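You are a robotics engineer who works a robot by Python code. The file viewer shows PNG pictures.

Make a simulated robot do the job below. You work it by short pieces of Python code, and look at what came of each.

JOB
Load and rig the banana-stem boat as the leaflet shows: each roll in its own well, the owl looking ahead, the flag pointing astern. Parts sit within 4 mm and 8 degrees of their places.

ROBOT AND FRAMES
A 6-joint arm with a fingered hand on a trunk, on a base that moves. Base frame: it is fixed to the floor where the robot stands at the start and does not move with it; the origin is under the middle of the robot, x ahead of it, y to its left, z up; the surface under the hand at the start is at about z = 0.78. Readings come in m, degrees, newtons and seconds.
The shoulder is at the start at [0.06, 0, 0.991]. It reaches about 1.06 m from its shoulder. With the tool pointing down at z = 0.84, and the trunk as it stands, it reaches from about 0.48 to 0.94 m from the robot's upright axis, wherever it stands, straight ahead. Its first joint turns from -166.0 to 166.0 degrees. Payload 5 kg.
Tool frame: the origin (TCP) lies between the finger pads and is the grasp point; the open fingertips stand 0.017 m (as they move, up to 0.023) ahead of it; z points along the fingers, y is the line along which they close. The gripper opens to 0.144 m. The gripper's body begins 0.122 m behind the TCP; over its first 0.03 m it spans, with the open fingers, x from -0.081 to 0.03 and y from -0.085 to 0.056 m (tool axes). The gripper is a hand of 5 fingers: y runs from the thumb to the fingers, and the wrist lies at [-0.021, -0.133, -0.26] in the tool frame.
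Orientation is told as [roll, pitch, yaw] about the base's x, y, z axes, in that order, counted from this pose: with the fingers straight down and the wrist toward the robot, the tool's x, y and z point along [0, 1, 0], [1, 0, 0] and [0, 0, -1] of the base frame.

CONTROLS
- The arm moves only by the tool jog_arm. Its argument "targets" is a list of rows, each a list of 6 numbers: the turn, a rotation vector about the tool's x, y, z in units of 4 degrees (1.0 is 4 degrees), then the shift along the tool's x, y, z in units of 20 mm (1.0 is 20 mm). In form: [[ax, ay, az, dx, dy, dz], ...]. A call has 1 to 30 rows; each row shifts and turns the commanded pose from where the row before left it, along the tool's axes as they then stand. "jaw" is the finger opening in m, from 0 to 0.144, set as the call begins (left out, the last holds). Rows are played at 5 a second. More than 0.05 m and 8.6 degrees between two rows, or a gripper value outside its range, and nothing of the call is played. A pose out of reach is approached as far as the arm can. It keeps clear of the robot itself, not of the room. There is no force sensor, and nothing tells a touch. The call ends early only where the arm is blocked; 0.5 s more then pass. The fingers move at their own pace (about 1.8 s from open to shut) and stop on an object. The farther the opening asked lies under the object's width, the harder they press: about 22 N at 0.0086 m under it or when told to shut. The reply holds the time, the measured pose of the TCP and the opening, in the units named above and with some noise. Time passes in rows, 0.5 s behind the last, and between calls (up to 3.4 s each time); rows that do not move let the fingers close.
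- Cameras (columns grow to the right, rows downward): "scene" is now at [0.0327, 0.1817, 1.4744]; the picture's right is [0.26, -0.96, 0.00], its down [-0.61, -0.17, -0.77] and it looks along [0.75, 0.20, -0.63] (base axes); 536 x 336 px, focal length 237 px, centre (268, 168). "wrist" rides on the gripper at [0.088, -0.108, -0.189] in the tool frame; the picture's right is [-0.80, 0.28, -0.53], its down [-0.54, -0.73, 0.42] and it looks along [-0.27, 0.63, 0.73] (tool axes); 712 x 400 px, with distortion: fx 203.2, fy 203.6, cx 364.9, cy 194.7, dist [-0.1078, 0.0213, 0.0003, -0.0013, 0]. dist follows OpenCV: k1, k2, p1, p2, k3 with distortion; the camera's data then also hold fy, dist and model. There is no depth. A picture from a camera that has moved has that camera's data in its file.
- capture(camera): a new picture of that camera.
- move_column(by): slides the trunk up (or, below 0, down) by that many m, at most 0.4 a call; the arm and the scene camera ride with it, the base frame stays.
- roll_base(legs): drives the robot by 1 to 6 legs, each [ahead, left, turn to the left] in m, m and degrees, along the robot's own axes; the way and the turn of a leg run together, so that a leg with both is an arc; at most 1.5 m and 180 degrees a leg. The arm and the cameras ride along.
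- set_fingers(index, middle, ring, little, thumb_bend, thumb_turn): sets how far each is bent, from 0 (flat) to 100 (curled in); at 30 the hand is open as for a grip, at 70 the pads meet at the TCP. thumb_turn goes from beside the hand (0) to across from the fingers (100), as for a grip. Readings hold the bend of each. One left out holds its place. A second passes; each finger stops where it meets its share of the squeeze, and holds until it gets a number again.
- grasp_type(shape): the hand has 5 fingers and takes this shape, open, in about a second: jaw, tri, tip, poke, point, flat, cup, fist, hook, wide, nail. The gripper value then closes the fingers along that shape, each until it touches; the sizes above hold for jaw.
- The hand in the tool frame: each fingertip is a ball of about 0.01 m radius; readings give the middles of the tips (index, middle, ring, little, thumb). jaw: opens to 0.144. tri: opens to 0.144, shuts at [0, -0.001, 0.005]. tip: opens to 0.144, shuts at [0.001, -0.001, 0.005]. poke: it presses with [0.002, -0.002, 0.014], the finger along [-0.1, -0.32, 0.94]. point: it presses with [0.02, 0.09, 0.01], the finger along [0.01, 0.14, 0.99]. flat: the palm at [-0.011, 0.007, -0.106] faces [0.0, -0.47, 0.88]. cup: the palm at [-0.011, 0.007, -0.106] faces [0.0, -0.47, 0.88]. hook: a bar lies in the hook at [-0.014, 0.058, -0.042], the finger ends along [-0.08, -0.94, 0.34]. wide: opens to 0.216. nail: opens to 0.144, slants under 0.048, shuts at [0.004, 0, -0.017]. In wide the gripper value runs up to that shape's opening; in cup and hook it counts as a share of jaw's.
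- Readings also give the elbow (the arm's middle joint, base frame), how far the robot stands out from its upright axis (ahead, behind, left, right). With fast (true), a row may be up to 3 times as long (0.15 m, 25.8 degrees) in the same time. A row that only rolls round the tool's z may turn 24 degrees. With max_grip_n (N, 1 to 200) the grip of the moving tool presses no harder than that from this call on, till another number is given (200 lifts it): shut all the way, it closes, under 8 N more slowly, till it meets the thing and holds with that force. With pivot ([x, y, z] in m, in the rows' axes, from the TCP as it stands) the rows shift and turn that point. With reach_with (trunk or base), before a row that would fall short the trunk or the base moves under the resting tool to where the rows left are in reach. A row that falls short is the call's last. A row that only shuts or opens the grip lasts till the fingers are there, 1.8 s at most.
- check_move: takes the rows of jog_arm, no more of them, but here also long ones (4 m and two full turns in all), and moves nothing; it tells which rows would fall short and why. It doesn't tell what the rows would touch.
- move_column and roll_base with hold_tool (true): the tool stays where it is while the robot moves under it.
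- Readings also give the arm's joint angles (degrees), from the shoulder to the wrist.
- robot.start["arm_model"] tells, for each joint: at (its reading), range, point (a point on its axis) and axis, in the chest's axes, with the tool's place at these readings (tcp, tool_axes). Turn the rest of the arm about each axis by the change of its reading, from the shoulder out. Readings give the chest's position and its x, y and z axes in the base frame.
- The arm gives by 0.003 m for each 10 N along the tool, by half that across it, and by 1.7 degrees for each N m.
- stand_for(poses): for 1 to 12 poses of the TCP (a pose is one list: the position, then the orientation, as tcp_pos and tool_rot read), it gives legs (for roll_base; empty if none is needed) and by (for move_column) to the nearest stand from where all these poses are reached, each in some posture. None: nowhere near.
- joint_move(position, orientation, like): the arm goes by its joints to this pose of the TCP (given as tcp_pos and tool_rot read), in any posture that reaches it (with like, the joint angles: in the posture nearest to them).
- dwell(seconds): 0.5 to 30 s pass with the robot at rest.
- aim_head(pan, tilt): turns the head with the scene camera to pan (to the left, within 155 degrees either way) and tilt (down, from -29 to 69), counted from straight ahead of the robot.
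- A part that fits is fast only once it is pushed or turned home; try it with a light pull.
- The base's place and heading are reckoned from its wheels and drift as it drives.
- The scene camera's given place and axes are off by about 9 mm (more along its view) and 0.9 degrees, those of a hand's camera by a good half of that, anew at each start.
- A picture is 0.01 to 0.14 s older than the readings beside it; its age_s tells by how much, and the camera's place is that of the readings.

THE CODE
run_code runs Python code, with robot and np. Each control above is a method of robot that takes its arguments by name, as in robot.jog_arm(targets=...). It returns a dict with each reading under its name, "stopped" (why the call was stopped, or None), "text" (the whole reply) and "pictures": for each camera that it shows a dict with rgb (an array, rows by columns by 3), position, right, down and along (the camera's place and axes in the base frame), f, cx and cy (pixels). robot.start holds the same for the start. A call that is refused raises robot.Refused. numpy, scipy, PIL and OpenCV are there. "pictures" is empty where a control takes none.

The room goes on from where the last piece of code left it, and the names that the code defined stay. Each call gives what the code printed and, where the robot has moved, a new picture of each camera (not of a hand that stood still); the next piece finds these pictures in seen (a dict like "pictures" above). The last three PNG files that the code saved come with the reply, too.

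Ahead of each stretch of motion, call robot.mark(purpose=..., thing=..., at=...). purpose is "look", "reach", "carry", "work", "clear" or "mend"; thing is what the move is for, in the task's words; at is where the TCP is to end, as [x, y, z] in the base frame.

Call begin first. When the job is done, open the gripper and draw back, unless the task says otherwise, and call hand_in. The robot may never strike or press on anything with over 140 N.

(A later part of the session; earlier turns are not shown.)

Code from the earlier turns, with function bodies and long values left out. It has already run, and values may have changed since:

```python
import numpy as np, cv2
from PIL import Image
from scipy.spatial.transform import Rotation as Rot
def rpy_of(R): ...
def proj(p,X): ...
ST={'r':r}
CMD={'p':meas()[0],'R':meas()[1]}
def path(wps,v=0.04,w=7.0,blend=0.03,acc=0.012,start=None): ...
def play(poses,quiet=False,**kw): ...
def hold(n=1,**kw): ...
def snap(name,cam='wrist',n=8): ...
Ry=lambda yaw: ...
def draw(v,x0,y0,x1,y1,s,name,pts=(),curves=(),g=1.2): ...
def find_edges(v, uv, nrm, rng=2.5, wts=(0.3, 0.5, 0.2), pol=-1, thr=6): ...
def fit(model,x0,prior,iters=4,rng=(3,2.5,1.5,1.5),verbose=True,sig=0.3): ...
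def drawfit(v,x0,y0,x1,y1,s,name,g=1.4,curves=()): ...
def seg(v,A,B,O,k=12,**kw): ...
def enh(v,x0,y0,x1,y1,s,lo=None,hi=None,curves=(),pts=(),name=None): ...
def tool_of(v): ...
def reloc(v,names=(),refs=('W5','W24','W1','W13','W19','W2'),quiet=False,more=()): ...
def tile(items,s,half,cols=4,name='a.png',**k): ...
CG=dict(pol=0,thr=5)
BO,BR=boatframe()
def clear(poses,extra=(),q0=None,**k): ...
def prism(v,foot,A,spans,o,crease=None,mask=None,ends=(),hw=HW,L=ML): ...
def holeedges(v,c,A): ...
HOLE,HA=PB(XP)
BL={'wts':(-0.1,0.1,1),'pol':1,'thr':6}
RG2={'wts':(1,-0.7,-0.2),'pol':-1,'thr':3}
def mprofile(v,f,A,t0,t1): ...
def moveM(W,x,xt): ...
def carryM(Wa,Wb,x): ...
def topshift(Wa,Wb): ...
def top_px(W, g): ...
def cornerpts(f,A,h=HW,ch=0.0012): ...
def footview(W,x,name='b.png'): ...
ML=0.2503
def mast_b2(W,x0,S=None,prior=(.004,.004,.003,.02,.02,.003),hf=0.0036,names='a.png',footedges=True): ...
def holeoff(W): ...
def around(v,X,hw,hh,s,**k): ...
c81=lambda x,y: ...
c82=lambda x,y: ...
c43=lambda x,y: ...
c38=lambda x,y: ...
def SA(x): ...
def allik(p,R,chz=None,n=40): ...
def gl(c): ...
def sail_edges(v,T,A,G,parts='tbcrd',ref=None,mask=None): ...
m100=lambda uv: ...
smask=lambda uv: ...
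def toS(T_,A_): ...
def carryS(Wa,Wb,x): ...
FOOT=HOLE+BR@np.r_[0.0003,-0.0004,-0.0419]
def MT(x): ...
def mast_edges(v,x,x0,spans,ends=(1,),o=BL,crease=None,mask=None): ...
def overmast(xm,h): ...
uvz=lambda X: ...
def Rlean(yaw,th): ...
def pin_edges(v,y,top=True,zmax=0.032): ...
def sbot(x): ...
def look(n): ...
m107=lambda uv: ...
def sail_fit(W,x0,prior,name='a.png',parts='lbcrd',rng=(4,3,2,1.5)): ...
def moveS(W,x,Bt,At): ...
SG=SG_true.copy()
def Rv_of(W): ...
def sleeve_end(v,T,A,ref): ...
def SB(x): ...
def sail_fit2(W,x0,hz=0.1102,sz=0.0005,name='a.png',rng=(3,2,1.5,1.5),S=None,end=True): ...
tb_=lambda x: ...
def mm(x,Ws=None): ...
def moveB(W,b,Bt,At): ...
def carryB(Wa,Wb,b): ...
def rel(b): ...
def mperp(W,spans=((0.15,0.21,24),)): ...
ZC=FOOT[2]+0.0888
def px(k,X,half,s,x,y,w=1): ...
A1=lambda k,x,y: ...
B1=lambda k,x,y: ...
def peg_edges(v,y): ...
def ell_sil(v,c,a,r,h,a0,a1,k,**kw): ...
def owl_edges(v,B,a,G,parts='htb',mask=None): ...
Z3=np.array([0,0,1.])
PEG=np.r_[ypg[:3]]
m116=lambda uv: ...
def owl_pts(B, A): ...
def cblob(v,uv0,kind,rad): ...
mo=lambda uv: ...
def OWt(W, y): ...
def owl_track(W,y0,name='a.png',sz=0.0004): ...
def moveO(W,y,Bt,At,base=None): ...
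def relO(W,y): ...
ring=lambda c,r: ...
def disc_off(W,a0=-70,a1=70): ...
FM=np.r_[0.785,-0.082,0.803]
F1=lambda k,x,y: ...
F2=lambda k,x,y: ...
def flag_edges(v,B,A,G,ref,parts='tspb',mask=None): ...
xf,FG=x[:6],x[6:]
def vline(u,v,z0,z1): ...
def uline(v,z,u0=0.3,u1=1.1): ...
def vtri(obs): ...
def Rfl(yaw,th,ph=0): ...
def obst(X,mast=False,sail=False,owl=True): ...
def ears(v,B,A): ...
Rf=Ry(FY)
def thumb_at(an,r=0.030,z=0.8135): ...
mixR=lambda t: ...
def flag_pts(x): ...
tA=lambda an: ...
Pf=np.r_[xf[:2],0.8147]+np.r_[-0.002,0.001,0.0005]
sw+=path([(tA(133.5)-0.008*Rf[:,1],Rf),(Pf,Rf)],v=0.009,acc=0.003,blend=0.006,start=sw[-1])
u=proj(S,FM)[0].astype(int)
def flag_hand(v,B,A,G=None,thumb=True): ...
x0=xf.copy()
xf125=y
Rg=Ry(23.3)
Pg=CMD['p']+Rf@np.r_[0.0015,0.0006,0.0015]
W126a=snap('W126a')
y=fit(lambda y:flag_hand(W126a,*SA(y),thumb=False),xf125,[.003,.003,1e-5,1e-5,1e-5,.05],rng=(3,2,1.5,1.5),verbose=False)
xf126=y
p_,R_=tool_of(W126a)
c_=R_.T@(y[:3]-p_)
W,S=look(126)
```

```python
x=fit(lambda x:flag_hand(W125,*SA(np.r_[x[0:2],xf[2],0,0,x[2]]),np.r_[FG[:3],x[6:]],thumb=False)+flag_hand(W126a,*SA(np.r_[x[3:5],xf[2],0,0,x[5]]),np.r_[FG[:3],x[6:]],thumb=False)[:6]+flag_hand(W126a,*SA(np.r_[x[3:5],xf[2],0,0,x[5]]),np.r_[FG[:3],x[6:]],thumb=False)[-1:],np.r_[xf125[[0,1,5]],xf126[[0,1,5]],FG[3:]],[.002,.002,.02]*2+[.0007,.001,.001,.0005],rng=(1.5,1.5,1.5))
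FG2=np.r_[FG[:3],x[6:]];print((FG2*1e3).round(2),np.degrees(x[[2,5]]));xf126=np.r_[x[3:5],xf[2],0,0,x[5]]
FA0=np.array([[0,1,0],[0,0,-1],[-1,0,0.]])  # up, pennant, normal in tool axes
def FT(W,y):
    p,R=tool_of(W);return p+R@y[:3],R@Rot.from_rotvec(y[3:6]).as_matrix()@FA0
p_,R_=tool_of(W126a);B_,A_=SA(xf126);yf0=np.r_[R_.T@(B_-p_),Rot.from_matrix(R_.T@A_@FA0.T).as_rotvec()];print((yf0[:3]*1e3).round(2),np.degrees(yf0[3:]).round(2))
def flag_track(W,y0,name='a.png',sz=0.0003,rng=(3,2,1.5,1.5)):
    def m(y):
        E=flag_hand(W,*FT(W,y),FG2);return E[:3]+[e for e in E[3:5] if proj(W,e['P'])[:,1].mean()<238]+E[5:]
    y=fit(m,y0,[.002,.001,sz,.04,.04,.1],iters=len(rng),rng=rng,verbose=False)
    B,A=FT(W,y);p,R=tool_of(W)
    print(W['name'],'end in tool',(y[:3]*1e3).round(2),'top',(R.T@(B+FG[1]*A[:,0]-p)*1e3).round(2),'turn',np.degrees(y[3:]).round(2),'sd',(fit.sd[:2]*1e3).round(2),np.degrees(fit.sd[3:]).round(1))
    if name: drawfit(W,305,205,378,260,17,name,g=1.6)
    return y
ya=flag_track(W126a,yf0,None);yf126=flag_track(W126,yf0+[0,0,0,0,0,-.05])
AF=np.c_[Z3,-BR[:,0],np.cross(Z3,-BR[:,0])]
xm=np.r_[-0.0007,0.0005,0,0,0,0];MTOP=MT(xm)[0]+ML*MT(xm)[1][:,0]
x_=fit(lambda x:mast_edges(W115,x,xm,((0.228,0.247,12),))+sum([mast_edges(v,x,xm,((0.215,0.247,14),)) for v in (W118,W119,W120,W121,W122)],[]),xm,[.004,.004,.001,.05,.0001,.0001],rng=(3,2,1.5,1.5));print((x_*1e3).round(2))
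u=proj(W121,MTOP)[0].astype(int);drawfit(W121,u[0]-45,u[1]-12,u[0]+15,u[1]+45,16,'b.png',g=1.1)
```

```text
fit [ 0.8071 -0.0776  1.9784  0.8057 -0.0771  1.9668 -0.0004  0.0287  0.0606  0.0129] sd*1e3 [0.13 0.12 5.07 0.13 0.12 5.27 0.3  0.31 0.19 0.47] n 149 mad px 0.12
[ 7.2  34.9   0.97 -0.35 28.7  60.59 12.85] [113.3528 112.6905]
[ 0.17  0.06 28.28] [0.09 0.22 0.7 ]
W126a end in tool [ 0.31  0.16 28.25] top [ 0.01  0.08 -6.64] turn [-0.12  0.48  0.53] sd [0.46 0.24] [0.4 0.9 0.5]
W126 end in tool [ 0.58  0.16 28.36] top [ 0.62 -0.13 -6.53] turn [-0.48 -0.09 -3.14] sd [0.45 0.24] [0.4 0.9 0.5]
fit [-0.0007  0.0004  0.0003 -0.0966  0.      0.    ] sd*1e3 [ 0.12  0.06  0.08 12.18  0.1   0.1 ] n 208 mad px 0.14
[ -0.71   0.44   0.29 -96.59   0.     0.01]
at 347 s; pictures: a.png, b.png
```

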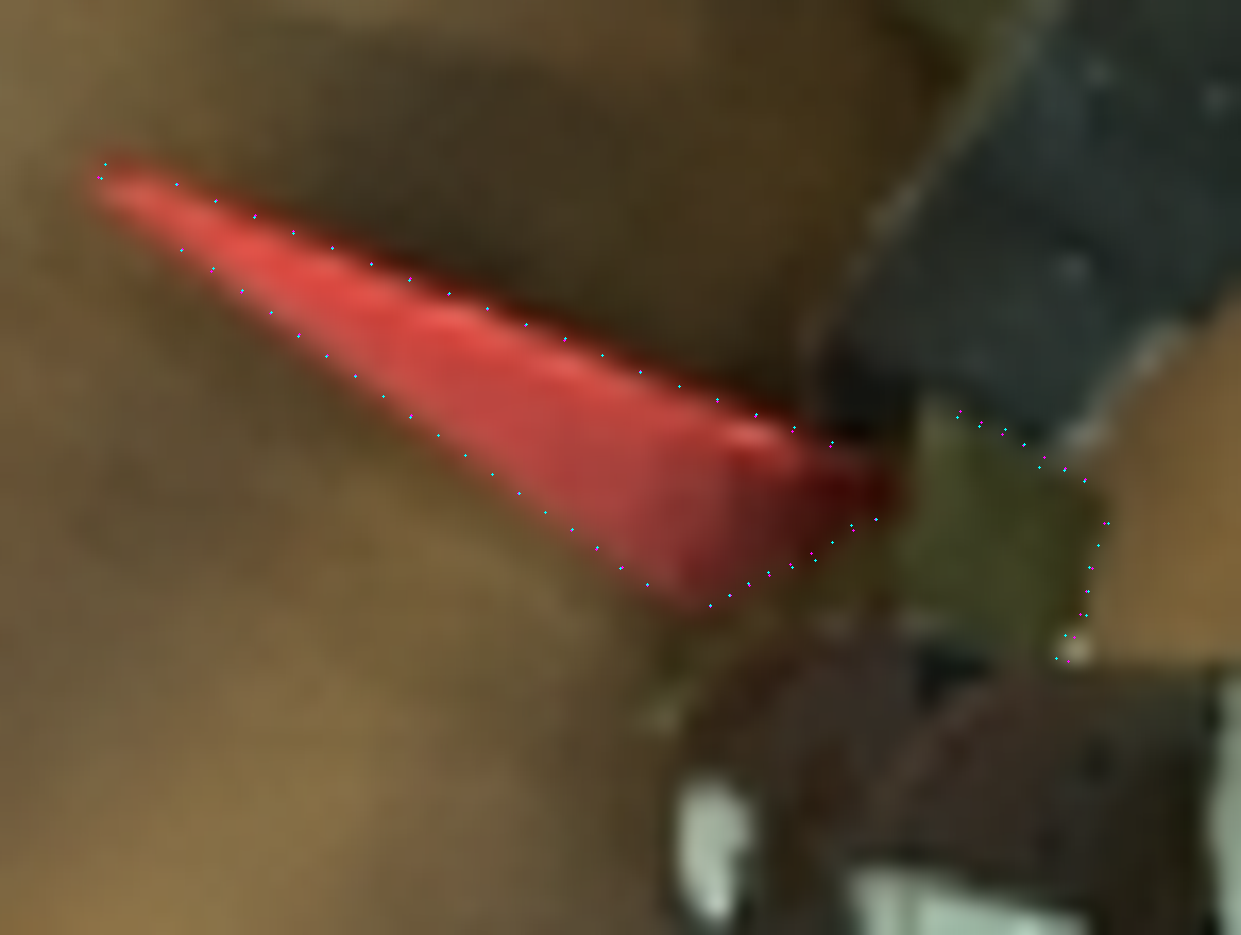

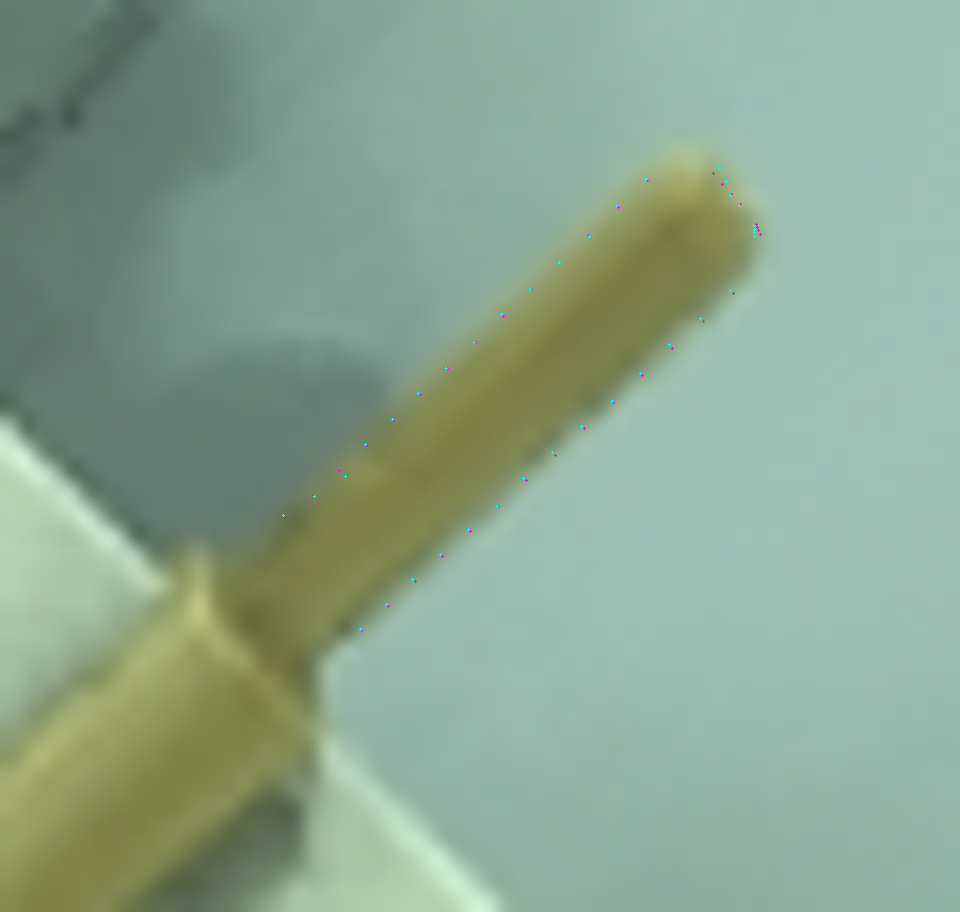

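```python
xm=np.r_[-0.0007,0.00044,0.0003,0,0,0];MTOP=MT(xm)[0]+ML*MT(xm)[1][:,0];print(MTOP)
def moveF(W,y,Bt,At):
    B,A=FT(W,y);D=At@A.T
    return CMD['p']+(Bt-B)+(D-np.eye(3))@(tool_of(W)[0]-B),D@CMD['R']
Ph,Rh=moveF(W126,yf126,MTOP+[0,0,0.024],AF);Ph+=[-0.001,0,0];print(Ph,rpy_of(Rh))
Rc=CMD['R'].copy();mixR=lambda t:Rot.from_rotvec(t*Rot.from_matrix(Rh@Rc.T).as_rotvec()).as_matrix()@Rc
p0_=CMD['p'].copy()
car=path([(p0_+[0,0,0.07],Rc,0.012),(np.r_[0.665,0.29,1.09],mixR(.75)),(Ph+[0.002,-0.02,0.012],Rh),(Ph,Rh,0.012)],v=0.04,w=7,blend=0.04,acc=0.008)
clear(car[::2]+car[-1:],[[0,0,0.029],[0.06,0,0.008]],mast=True);print(len(car))
```

```text
[0.6182 0.4794 1.0358]
[0.6158 0.4797 1.0881] [0.3016 0.5965 4.231 ]
0 [ 0.75 -0.3 ] 0.82 [ 35.  18. 113.  42.  36. -92.]  | hand table 0.014 | wrist cupb 0.064 | part table 0.001
1 [ 0.75 -0.3 ] 0.843 [ 35.  15. 112.  38.  38. -88.]  | hand table 0.037 | wrist cupb 0.064 | part table 0.024
2 [ 0.75 -0.3 ] 0.866 [ 35.  13. 111.  34.  40. -85.]  | hand table 0.060 | wrist cupb 0.066 | part table 0.047
3 [ 0.75 -0.29] 0.885 [ 34.  11. 111.  31.  41. -81.]  | hand table 0.079 | wrist cupb 0.077 | part table 0.066
4 [ 0.74 -0.25] 0.91 [ 30.   5. 114.  27.  40. -71.]  | hand table 0.104 | wrist cupb 0.118 | part table 0.091
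5 [ 0.74 -0.19] 0.946 [ 21.  -2. 118.  17.  38. -52.]  | hand table 0.140 | wrist cupb 0.191 | part table 0.127
6 [ 0.73 -0.12] 0.983 [ 11.  -9. 119.   2.  40. -29.]  | hand table 0.177 | wrist shelf 0.164 | part table 0.164
7 [ 0.73 -0.05] 1.019 [ -0. -12. 116. -14.  45.  -7.]  | hand owl 0.161 | wrist shelf 0.140 | part owl 0.135
8 [0.72 0.02] 1.056 [-12. -12. 112. -28.  54.   9.]  | hand owl 0.151 | wrist shelf 0.120 | part owl 0.140
9 [0.72 0.09] 1.088 [-23.  -9. 104. -39.  64.  21.]  | hand owl 0.162 | wrist shelf 0.108 | part mast 0.134
10 [0.72 0.17] 1.095 [-33.  -3.  97. -47.  71.  32.]  | hand mast 0.096 | wrist shelf 0.103 | part mast 0.068
11 [0.72 0.24] 1.099 [-40.   4.  89. -52.  78.  37.]  | hand mast 0.061 | wrist shelf 0.099 | part mast 0.053
12 [0.73 0.27] 1.097 [-43.   8.  85. -54.  80.  39.]  | hand mast 0.043 | wrist shelf 0.099 | part mast 0.031
13 [0.73 0.28] 1.088 [-44.  10.  83. -55.  80.  41.]  | hand mast 0.032 | wrist shelf 0.101 | part mast 0.019
14 [0.73 0.28] 1.088 [-44.  10.  83. -55.  80.  41.]  | hand mast 0.032 | wrist shelf 0.101 | part mast 0.019
27
at 347 s; pictures: none, as the robot has not moved
```

```python
robot.mark(purpose='carry',thing='flag',at=[float(Ph[0]),float(Ph[1]),1.047])
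play(car)
W,S=look(127)
print((np.array(ST['r']['fingertips'])[[0,4]]*1e3).round(1))
yf127=flag_track(W127,yf126)
def relF(W,y):
    B,A=FT(W,y);a=BR.T@A[:,0];h=-BR.T@A[:,1];print('end-top (bow,port,up)',(BR.T@(B-MTOP)*1e3).round(2),'lean',np.degrees(a[:2]).round(2),'pennant off astern',np.degrees(np.arctan2(h[1],h[0])).round(1))
relF(W127,yf127)
f_,A_=MT(xm);mp=np.array([f_+t*A_[:,0]+s*.004*A_[:,1]+r*.004*A_[:,2] for t in (0.21,ML) for s in (1,-1) for r in (1,-1)])
Image.fromarray(enh(W,280,200,390,290,11,curves=[mp])).save('b.png')
u=proj(S,MTOP)[0].astype(int);Image.fromarray(enh(S,u[0]-35,u[1]-40,u[0]+35,u[1]+25,14)).save('c.png')
```

```text
t 353.3 tcp [0.6158, 0.4794, 1.085] rot [0.2, 0.8, 4.5] w 0.0123 stop None | cmd [0.6158 0.4797 1.0881] [0.3 0.6 4.2] 
 q [-43.8, 9.7, 0.0, 83.7, -54.6, 79.8, 40.4] tips [[0.0018, 0.0137, 0.007], [-0.0123, -0.0036, -0.0828], [-0.0351, -0.0065, -0.0927], [-0.0517, -0.0088, -0.0999], [0.0015, -0.0166, 0.0044]] bend [67.0, 100.0, 100.0, 100.0, 66.0, 100.0] chest [0.1777, -0.0126, 0.9897]
true-cmd [ 0.5 -1.2 -3.6] [-0.29 -0.03  0.3 ]
[[  1.8  13.7   7. ]
 [  1.5 -16.6   4.4]]
W127 end in tool [ 0.46  0.2  28.36] top [ 0.93  0.09 -6.53] turn [-0.17 -0.78 -1.12] sd [0.45 0.25] [0.5 1.  0.5]
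end-top (bow,port,up) [ 0.13 -2.06 20.42] lean [-0.74  0.45] pennant off astern -1.8
at 353 s; pictures: scene, wrist, a.png, b.png, c.png
```

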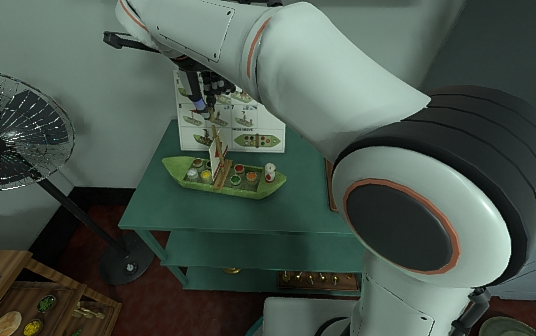

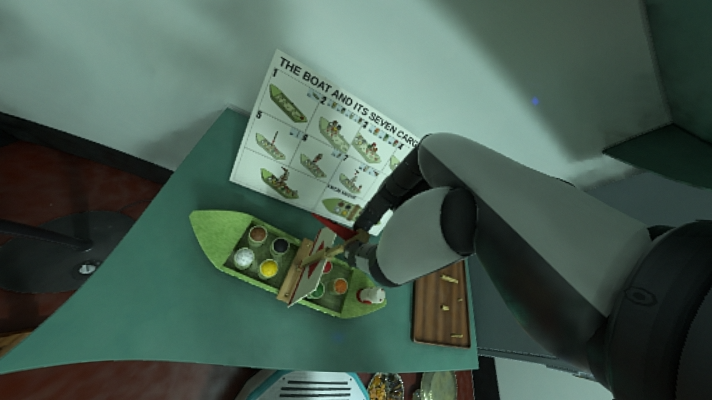

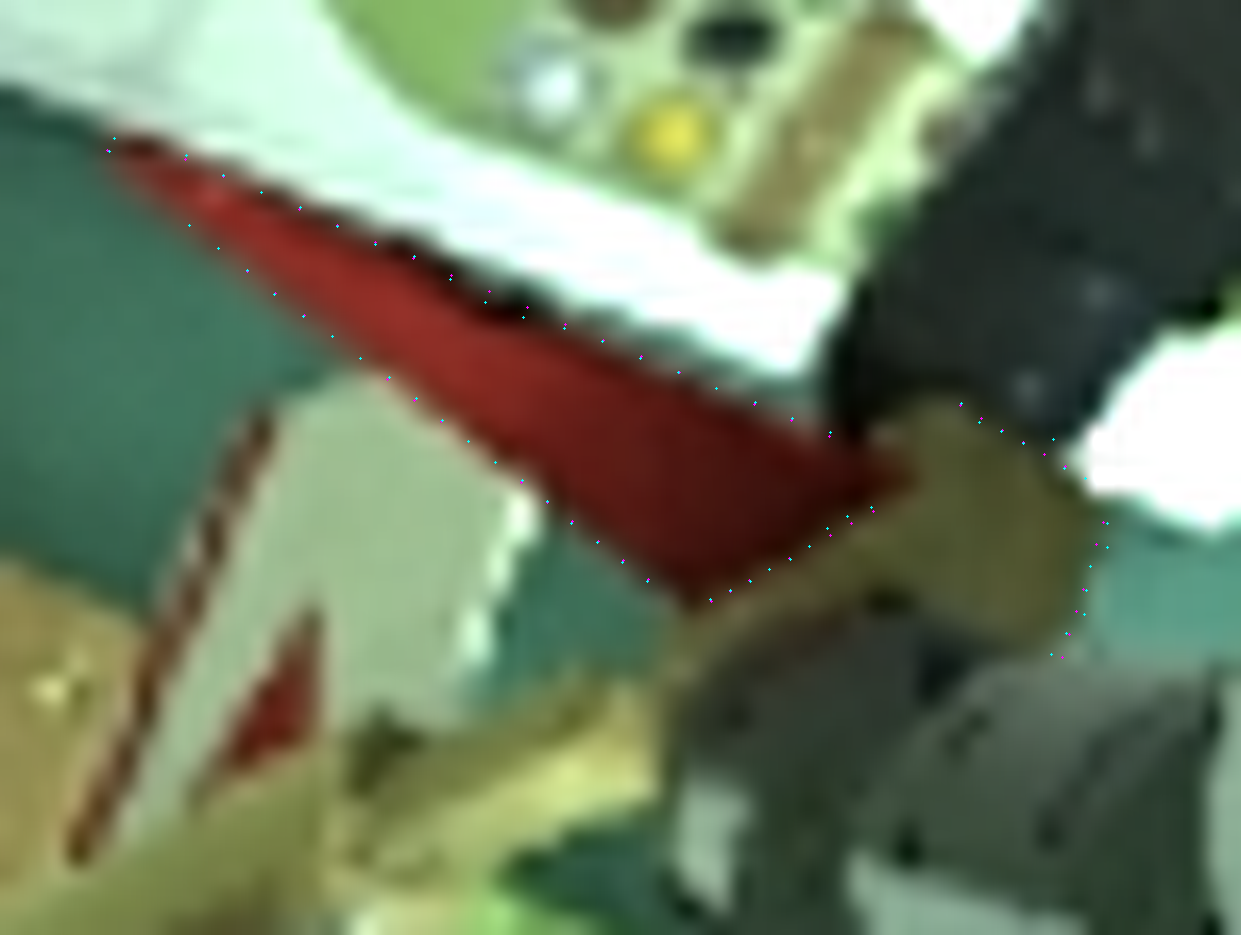

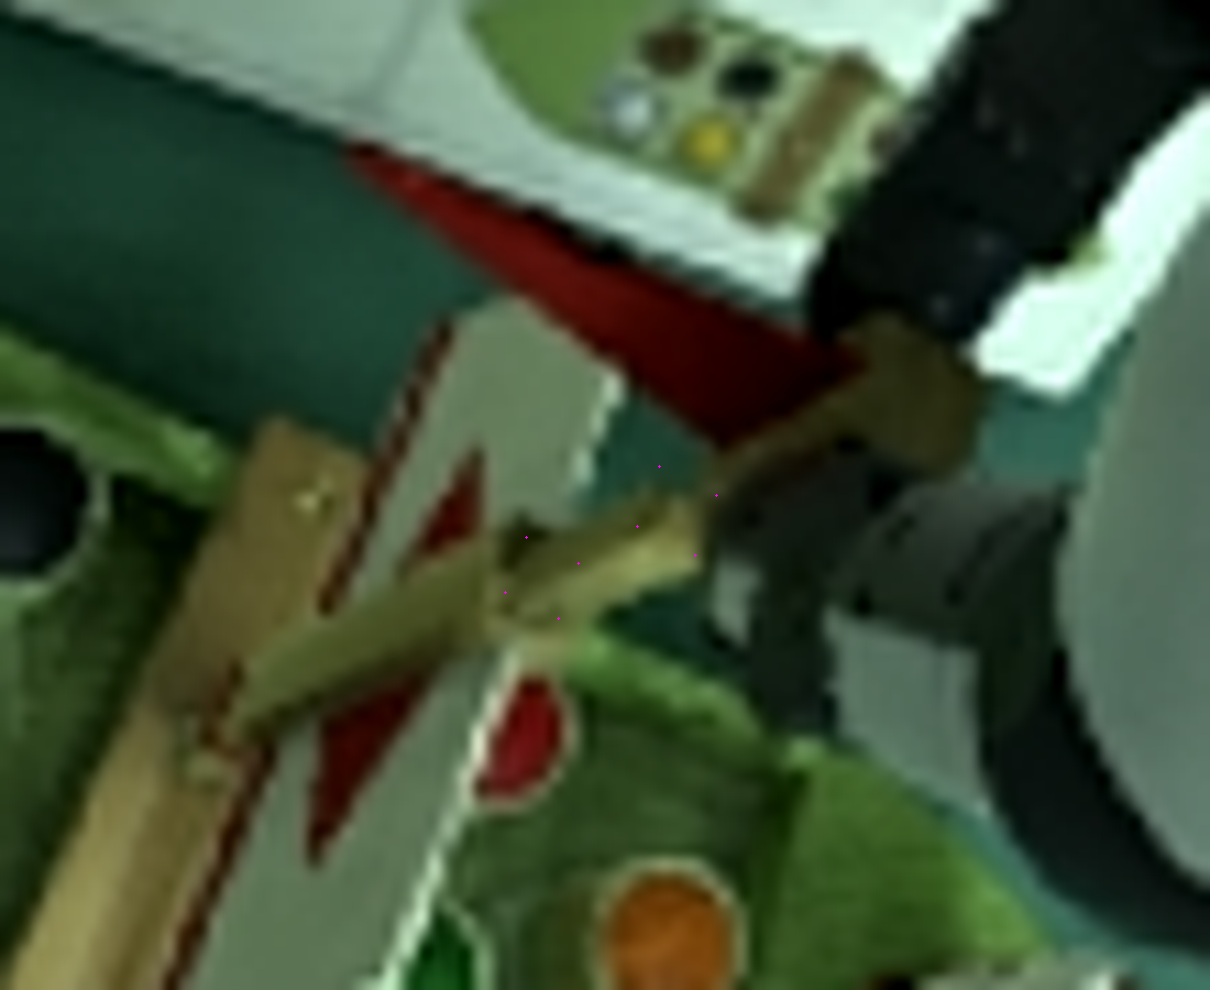

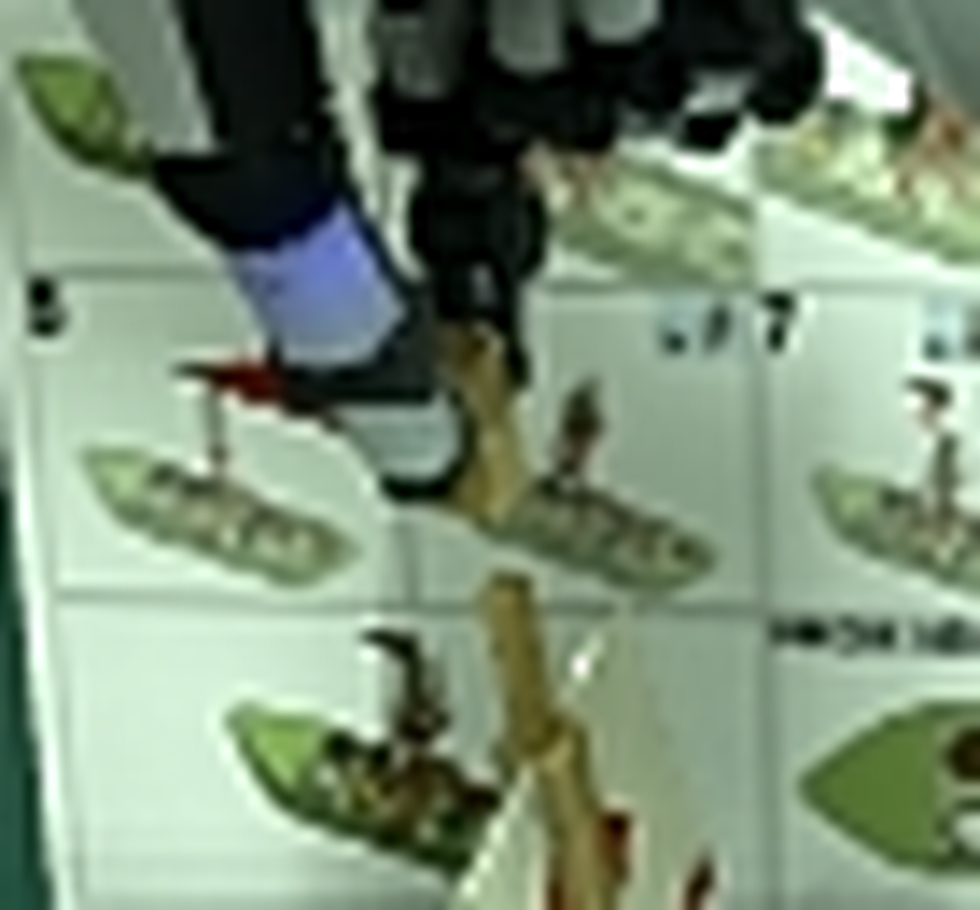

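```python
for v in (S116,S117,S122,S123,S125,S126,S127):
    y=fit(lambda x:mast_edges(v,x,xm,((0.215,0.246,14),)),xm,[.004,.004,.0001,.001,.0001,.0001],rng=(2,1.5,1.5),verbose=False);print(v['name'],(y[:2]*1e3).round(2),np.degrees(v['dv'][:3]).round(2),(v['dv'][3:]*1e3).round(1))
reloc(W127)
xs_=np.r_[FOOT[:2],ZC+SG[2],0,0,np.radians(187.4)]
T_,A_=SA(xs_);a,b,n=A_.T
sp=np.array([T_-d*a+s*w*b for d,w in ((SG[3],SG[4]),(SG[5],SG[6])) for s in (1,-1)]+[T_+s*SG[0]*b+r*SG[0]*n for s in (1,-1) for r in (1,-1)])
dw=np.array([HOLE+BR@[0,s*0.0575,0.0] for s in (1,-1)])
Image.fromarray(enh(W127,270,215,360,310,11,curves=[mp,sp,ring(PEG,.016)]+[m['P'] for m in holeedges(W127,HOLE,HA)])).save('a.png')
Image.fromarray(enh(W127,316,236,350,266,34,curves=[mp,sp])).save('b.png')
```

```text
S116 [ 1.  -1.9] [ 0.01 -0.   -0.03] [ 0.3  0.2 -0.2]
S117 [ 0.95 -1.93] [ 0.   -0.   -0.03] [ 0.2  0.2 -0.2]
S122 [ 0.94 -2.1 ] [-0.   -0.01 -0.02] [ 0.2  0.  -0.1]
S123 [ 0.29 -1.18] [-0.   -0.01 -0.03] [ 0.2  0.1 -0.2]
S125 [ 0.31 -1.18] [-0.   -0.01 -0.02] [ 0.2  0.2 -0.2]
S126 [ 0.29 -1.23] [-0.   -0.01 -0.03] [ 0.3  0.1 -0.2]
S127 [ 0.71 -1.85] [ 0.02  0.01 -0.04] [ 0.3  0.1 -0.2]
W127 ties 107 med 0.07 rot [-0.07 -0.02 -0.06] shift [-1.  -0.2  0.5] well res
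at 353 s; pictures: a.png, b.png
```

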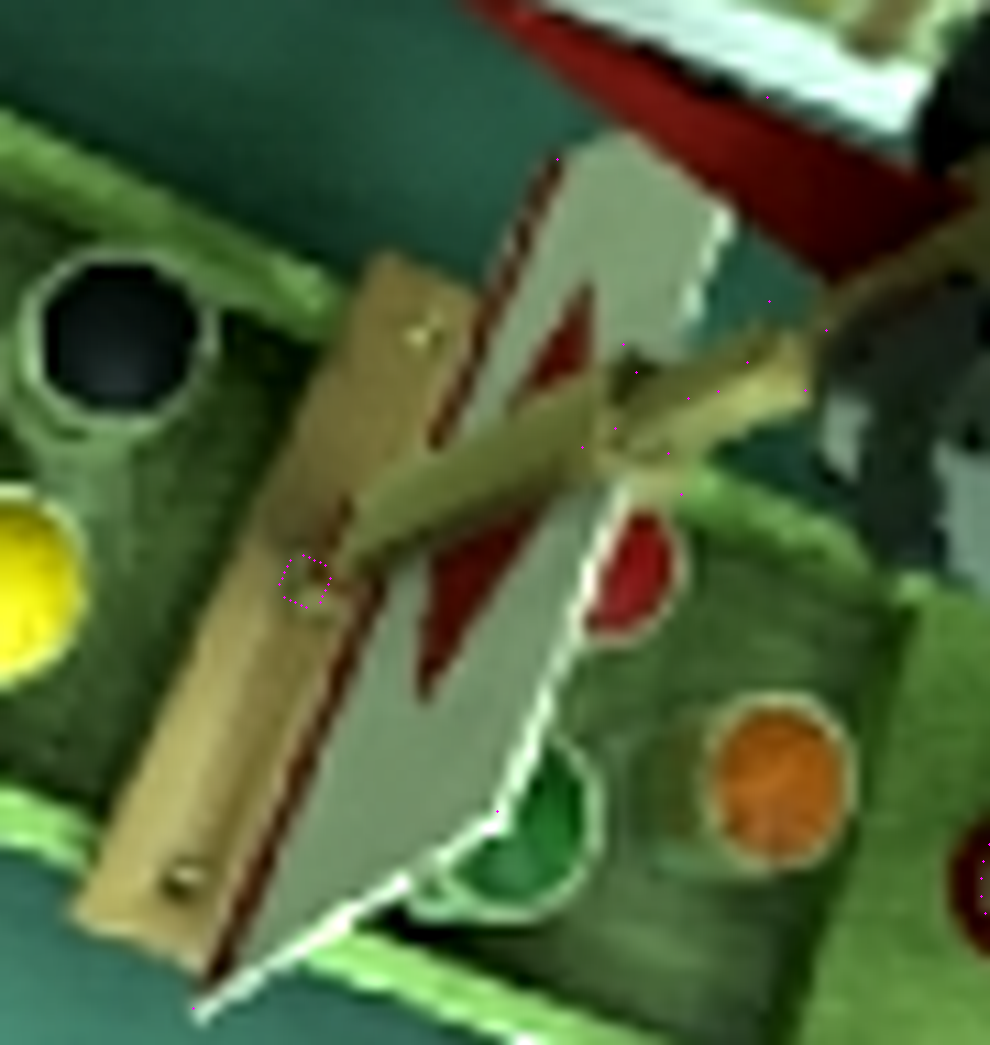

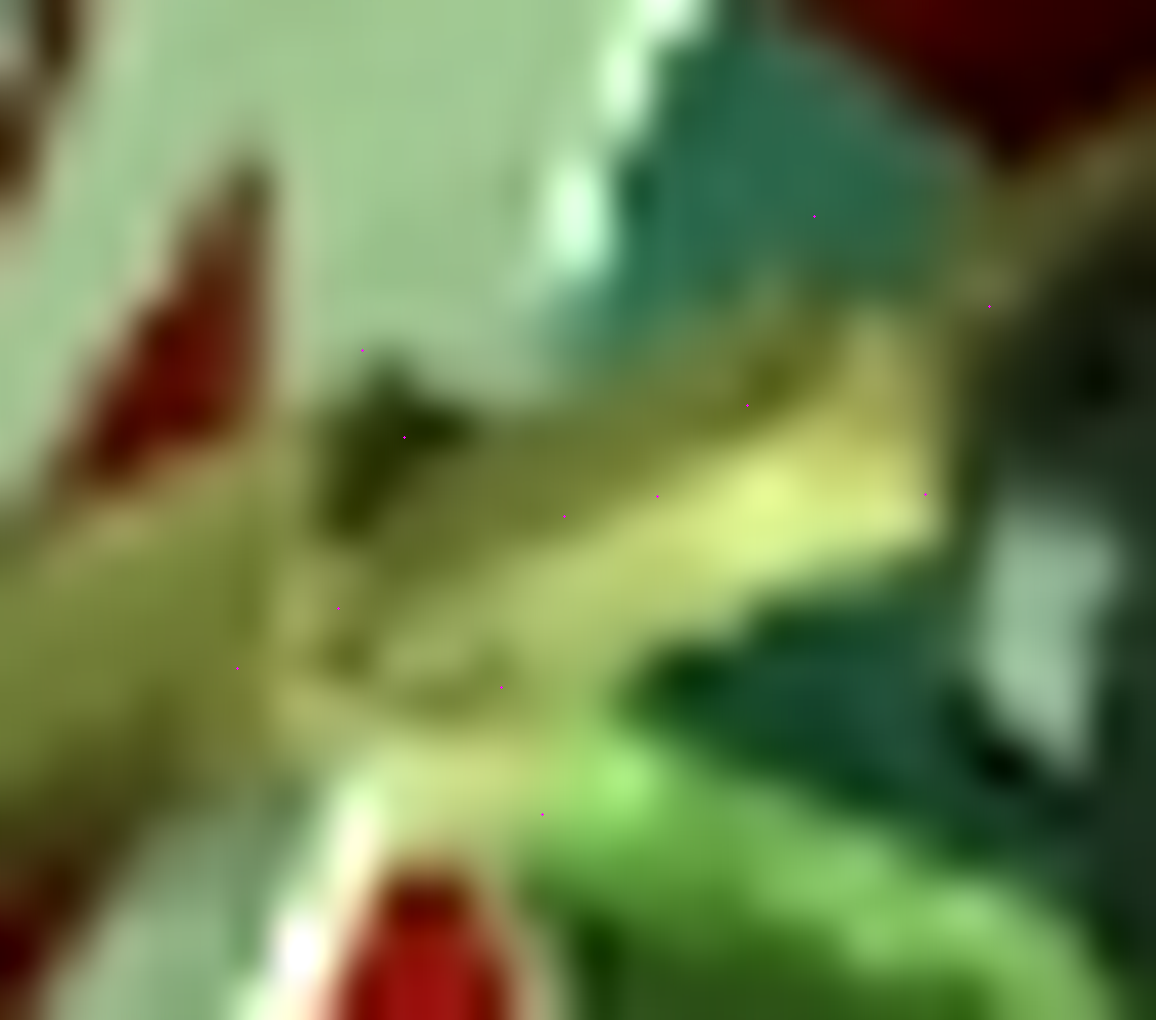

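```python
import inspect
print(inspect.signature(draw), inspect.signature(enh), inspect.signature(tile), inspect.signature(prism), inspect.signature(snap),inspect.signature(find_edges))
W=W127
Image.fromarray(W['rgb'].astype(np.uint8)).resize((1424,800),Image.LANCZOS).save('a.png')
uvt=proj(W,MTOP[None]);print(uvt, W['position'], BR.T@(W['position']-MTOP))
f,A=MT(xm)
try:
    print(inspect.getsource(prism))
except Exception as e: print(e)
im=draw(W,300,205,390,295,12,None,curves=[],g=1.5);Image.fromarray(im).save('b.png')
```

```text
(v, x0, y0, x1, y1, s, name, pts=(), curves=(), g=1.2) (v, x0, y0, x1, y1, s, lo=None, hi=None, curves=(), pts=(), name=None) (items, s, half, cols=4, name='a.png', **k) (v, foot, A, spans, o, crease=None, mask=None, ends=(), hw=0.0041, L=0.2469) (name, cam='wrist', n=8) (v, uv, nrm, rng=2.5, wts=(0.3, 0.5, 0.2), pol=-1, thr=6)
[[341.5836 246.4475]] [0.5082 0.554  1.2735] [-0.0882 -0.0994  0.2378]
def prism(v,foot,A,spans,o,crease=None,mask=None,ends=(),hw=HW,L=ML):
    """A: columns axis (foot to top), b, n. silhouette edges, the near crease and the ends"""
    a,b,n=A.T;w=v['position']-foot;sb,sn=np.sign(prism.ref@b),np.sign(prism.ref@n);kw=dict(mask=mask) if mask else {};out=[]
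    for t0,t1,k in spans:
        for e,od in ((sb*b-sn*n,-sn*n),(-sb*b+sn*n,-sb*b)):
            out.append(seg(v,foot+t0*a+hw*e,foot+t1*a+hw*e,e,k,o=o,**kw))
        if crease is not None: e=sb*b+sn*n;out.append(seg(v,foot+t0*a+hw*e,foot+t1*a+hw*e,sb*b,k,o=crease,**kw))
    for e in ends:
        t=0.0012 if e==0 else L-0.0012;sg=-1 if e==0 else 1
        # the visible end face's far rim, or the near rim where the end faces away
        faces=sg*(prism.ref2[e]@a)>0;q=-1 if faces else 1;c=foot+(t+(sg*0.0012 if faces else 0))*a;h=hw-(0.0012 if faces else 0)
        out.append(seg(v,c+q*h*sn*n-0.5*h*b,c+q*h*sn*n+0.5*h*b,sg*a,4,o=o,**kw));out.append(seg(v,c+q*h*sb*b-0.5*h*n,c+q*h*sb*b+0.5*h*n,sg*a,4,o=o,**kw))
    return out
at 353 s; pictures: a.png, b.png
```

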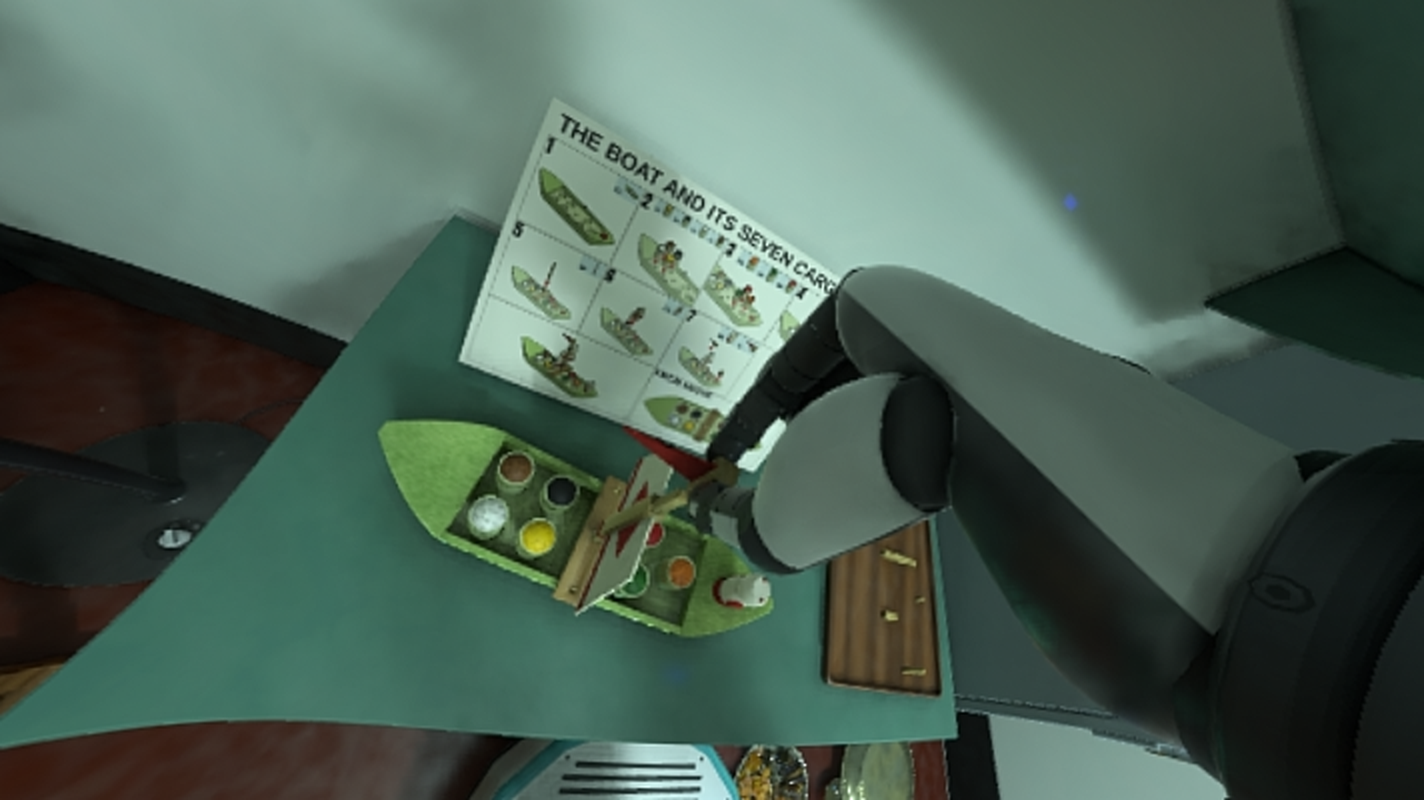

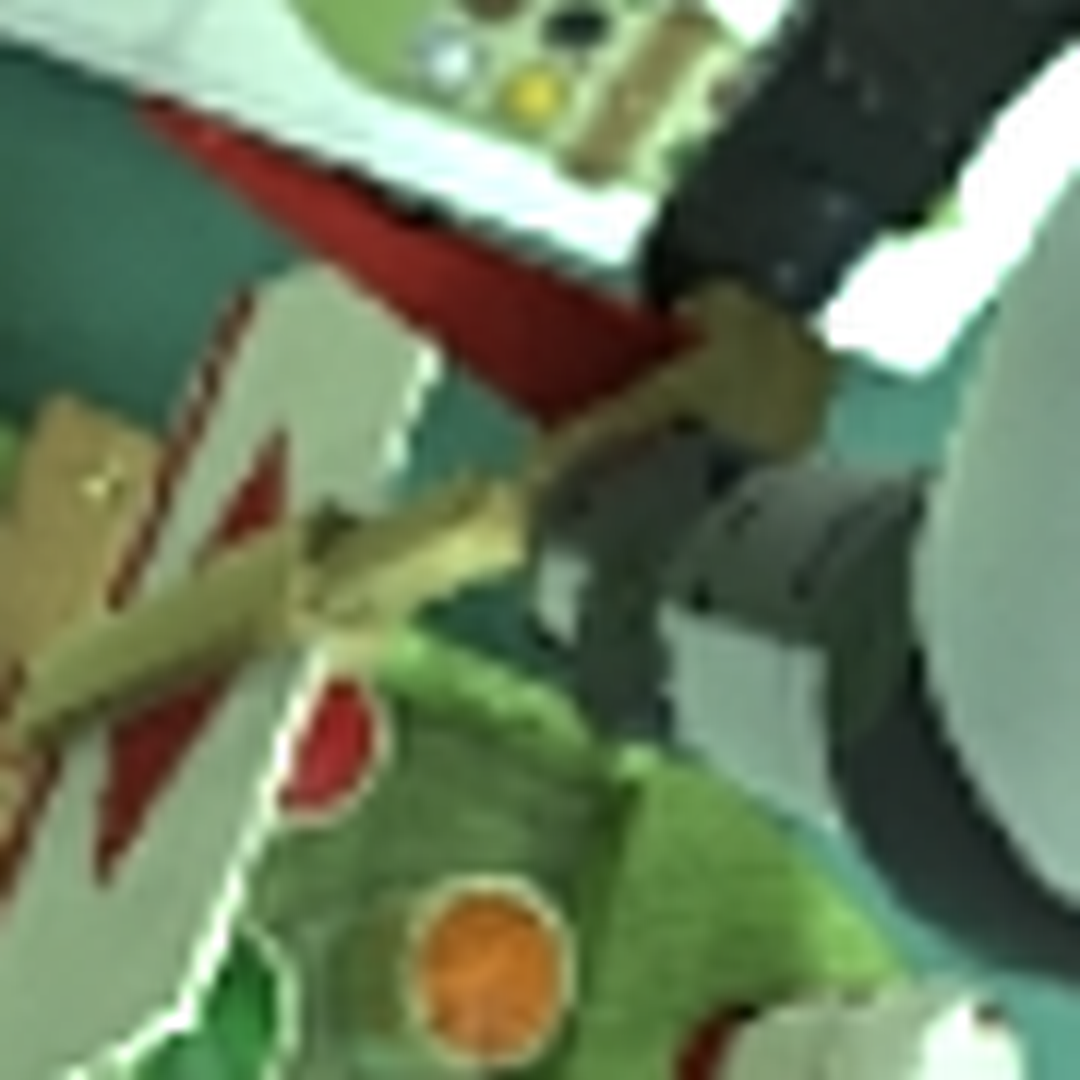

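```python
def sq(c,A,h):
    a,b,n=A.T;return np.array([c+h*(i*b+j*n) for i,j in ((1,1),(1,-1),(-1,-1),(-1,1),(1,1))])
def mast_wire(x):
    f,A=MT(x);t=f+ML*A[:,0];s=sq(t,A,0.0041);return [s]+[np.array([q,q-0.04*A[:,0]]) for q in s[:4]]
def cap_wire(B,A):
    s0=sq(B,A,0.0072);s1=sq(B+FG[1]*A[:,0],A,0.0072);return [s0,s1]+[np.array([a,b]) for a,b in zip(s0[:4],s1[:4])]
W=W127
ims=[draw(W,320,222,375,266,18,None,curves=mast_wire(xm)+cap_wire(*FT(W,yf127)),g=1.5)]
x2=xm.copy();x2[0]+=0.0013;x2[1]-=0.0015
ims.append(draw(W,320,222,375,266,18,None,curves=mast_wire(x2),g=1.5))
Image.fromarray(np.hstack(ims)).save('a.png')
S=S127;u=proj(S,MTOP[None])[0];print(u,BR.T@(S['position']-MTOP))
x0,y0=int(u[0])-22,int(u[1])-30
ims=[draw(S,x0,y0,x0+44,y0+52,18,None,g=1.3),draw(S,x0,y0,x0+44,y0+52,18,None,curves=mast_wire(xm)+cap_wire(*FT(W,yf127)),g=1.3)]
Image.fromarray(np.hstack(ims)).save('b.png')
print(RG2,CG,BL)
```

```text
[212.7478 124.9168] [ 0.257  -0.4978  0.4168]
{'wts': (1, -0.7, -0.2), 'pol': -1, 'thr': 3} {'pol': 0, 'thr': 5} {'wts': (-0.1, 0.1, 1), 'pol': 1, 'thr': 6}
at 353 s; pictures: a.png, b.png
```

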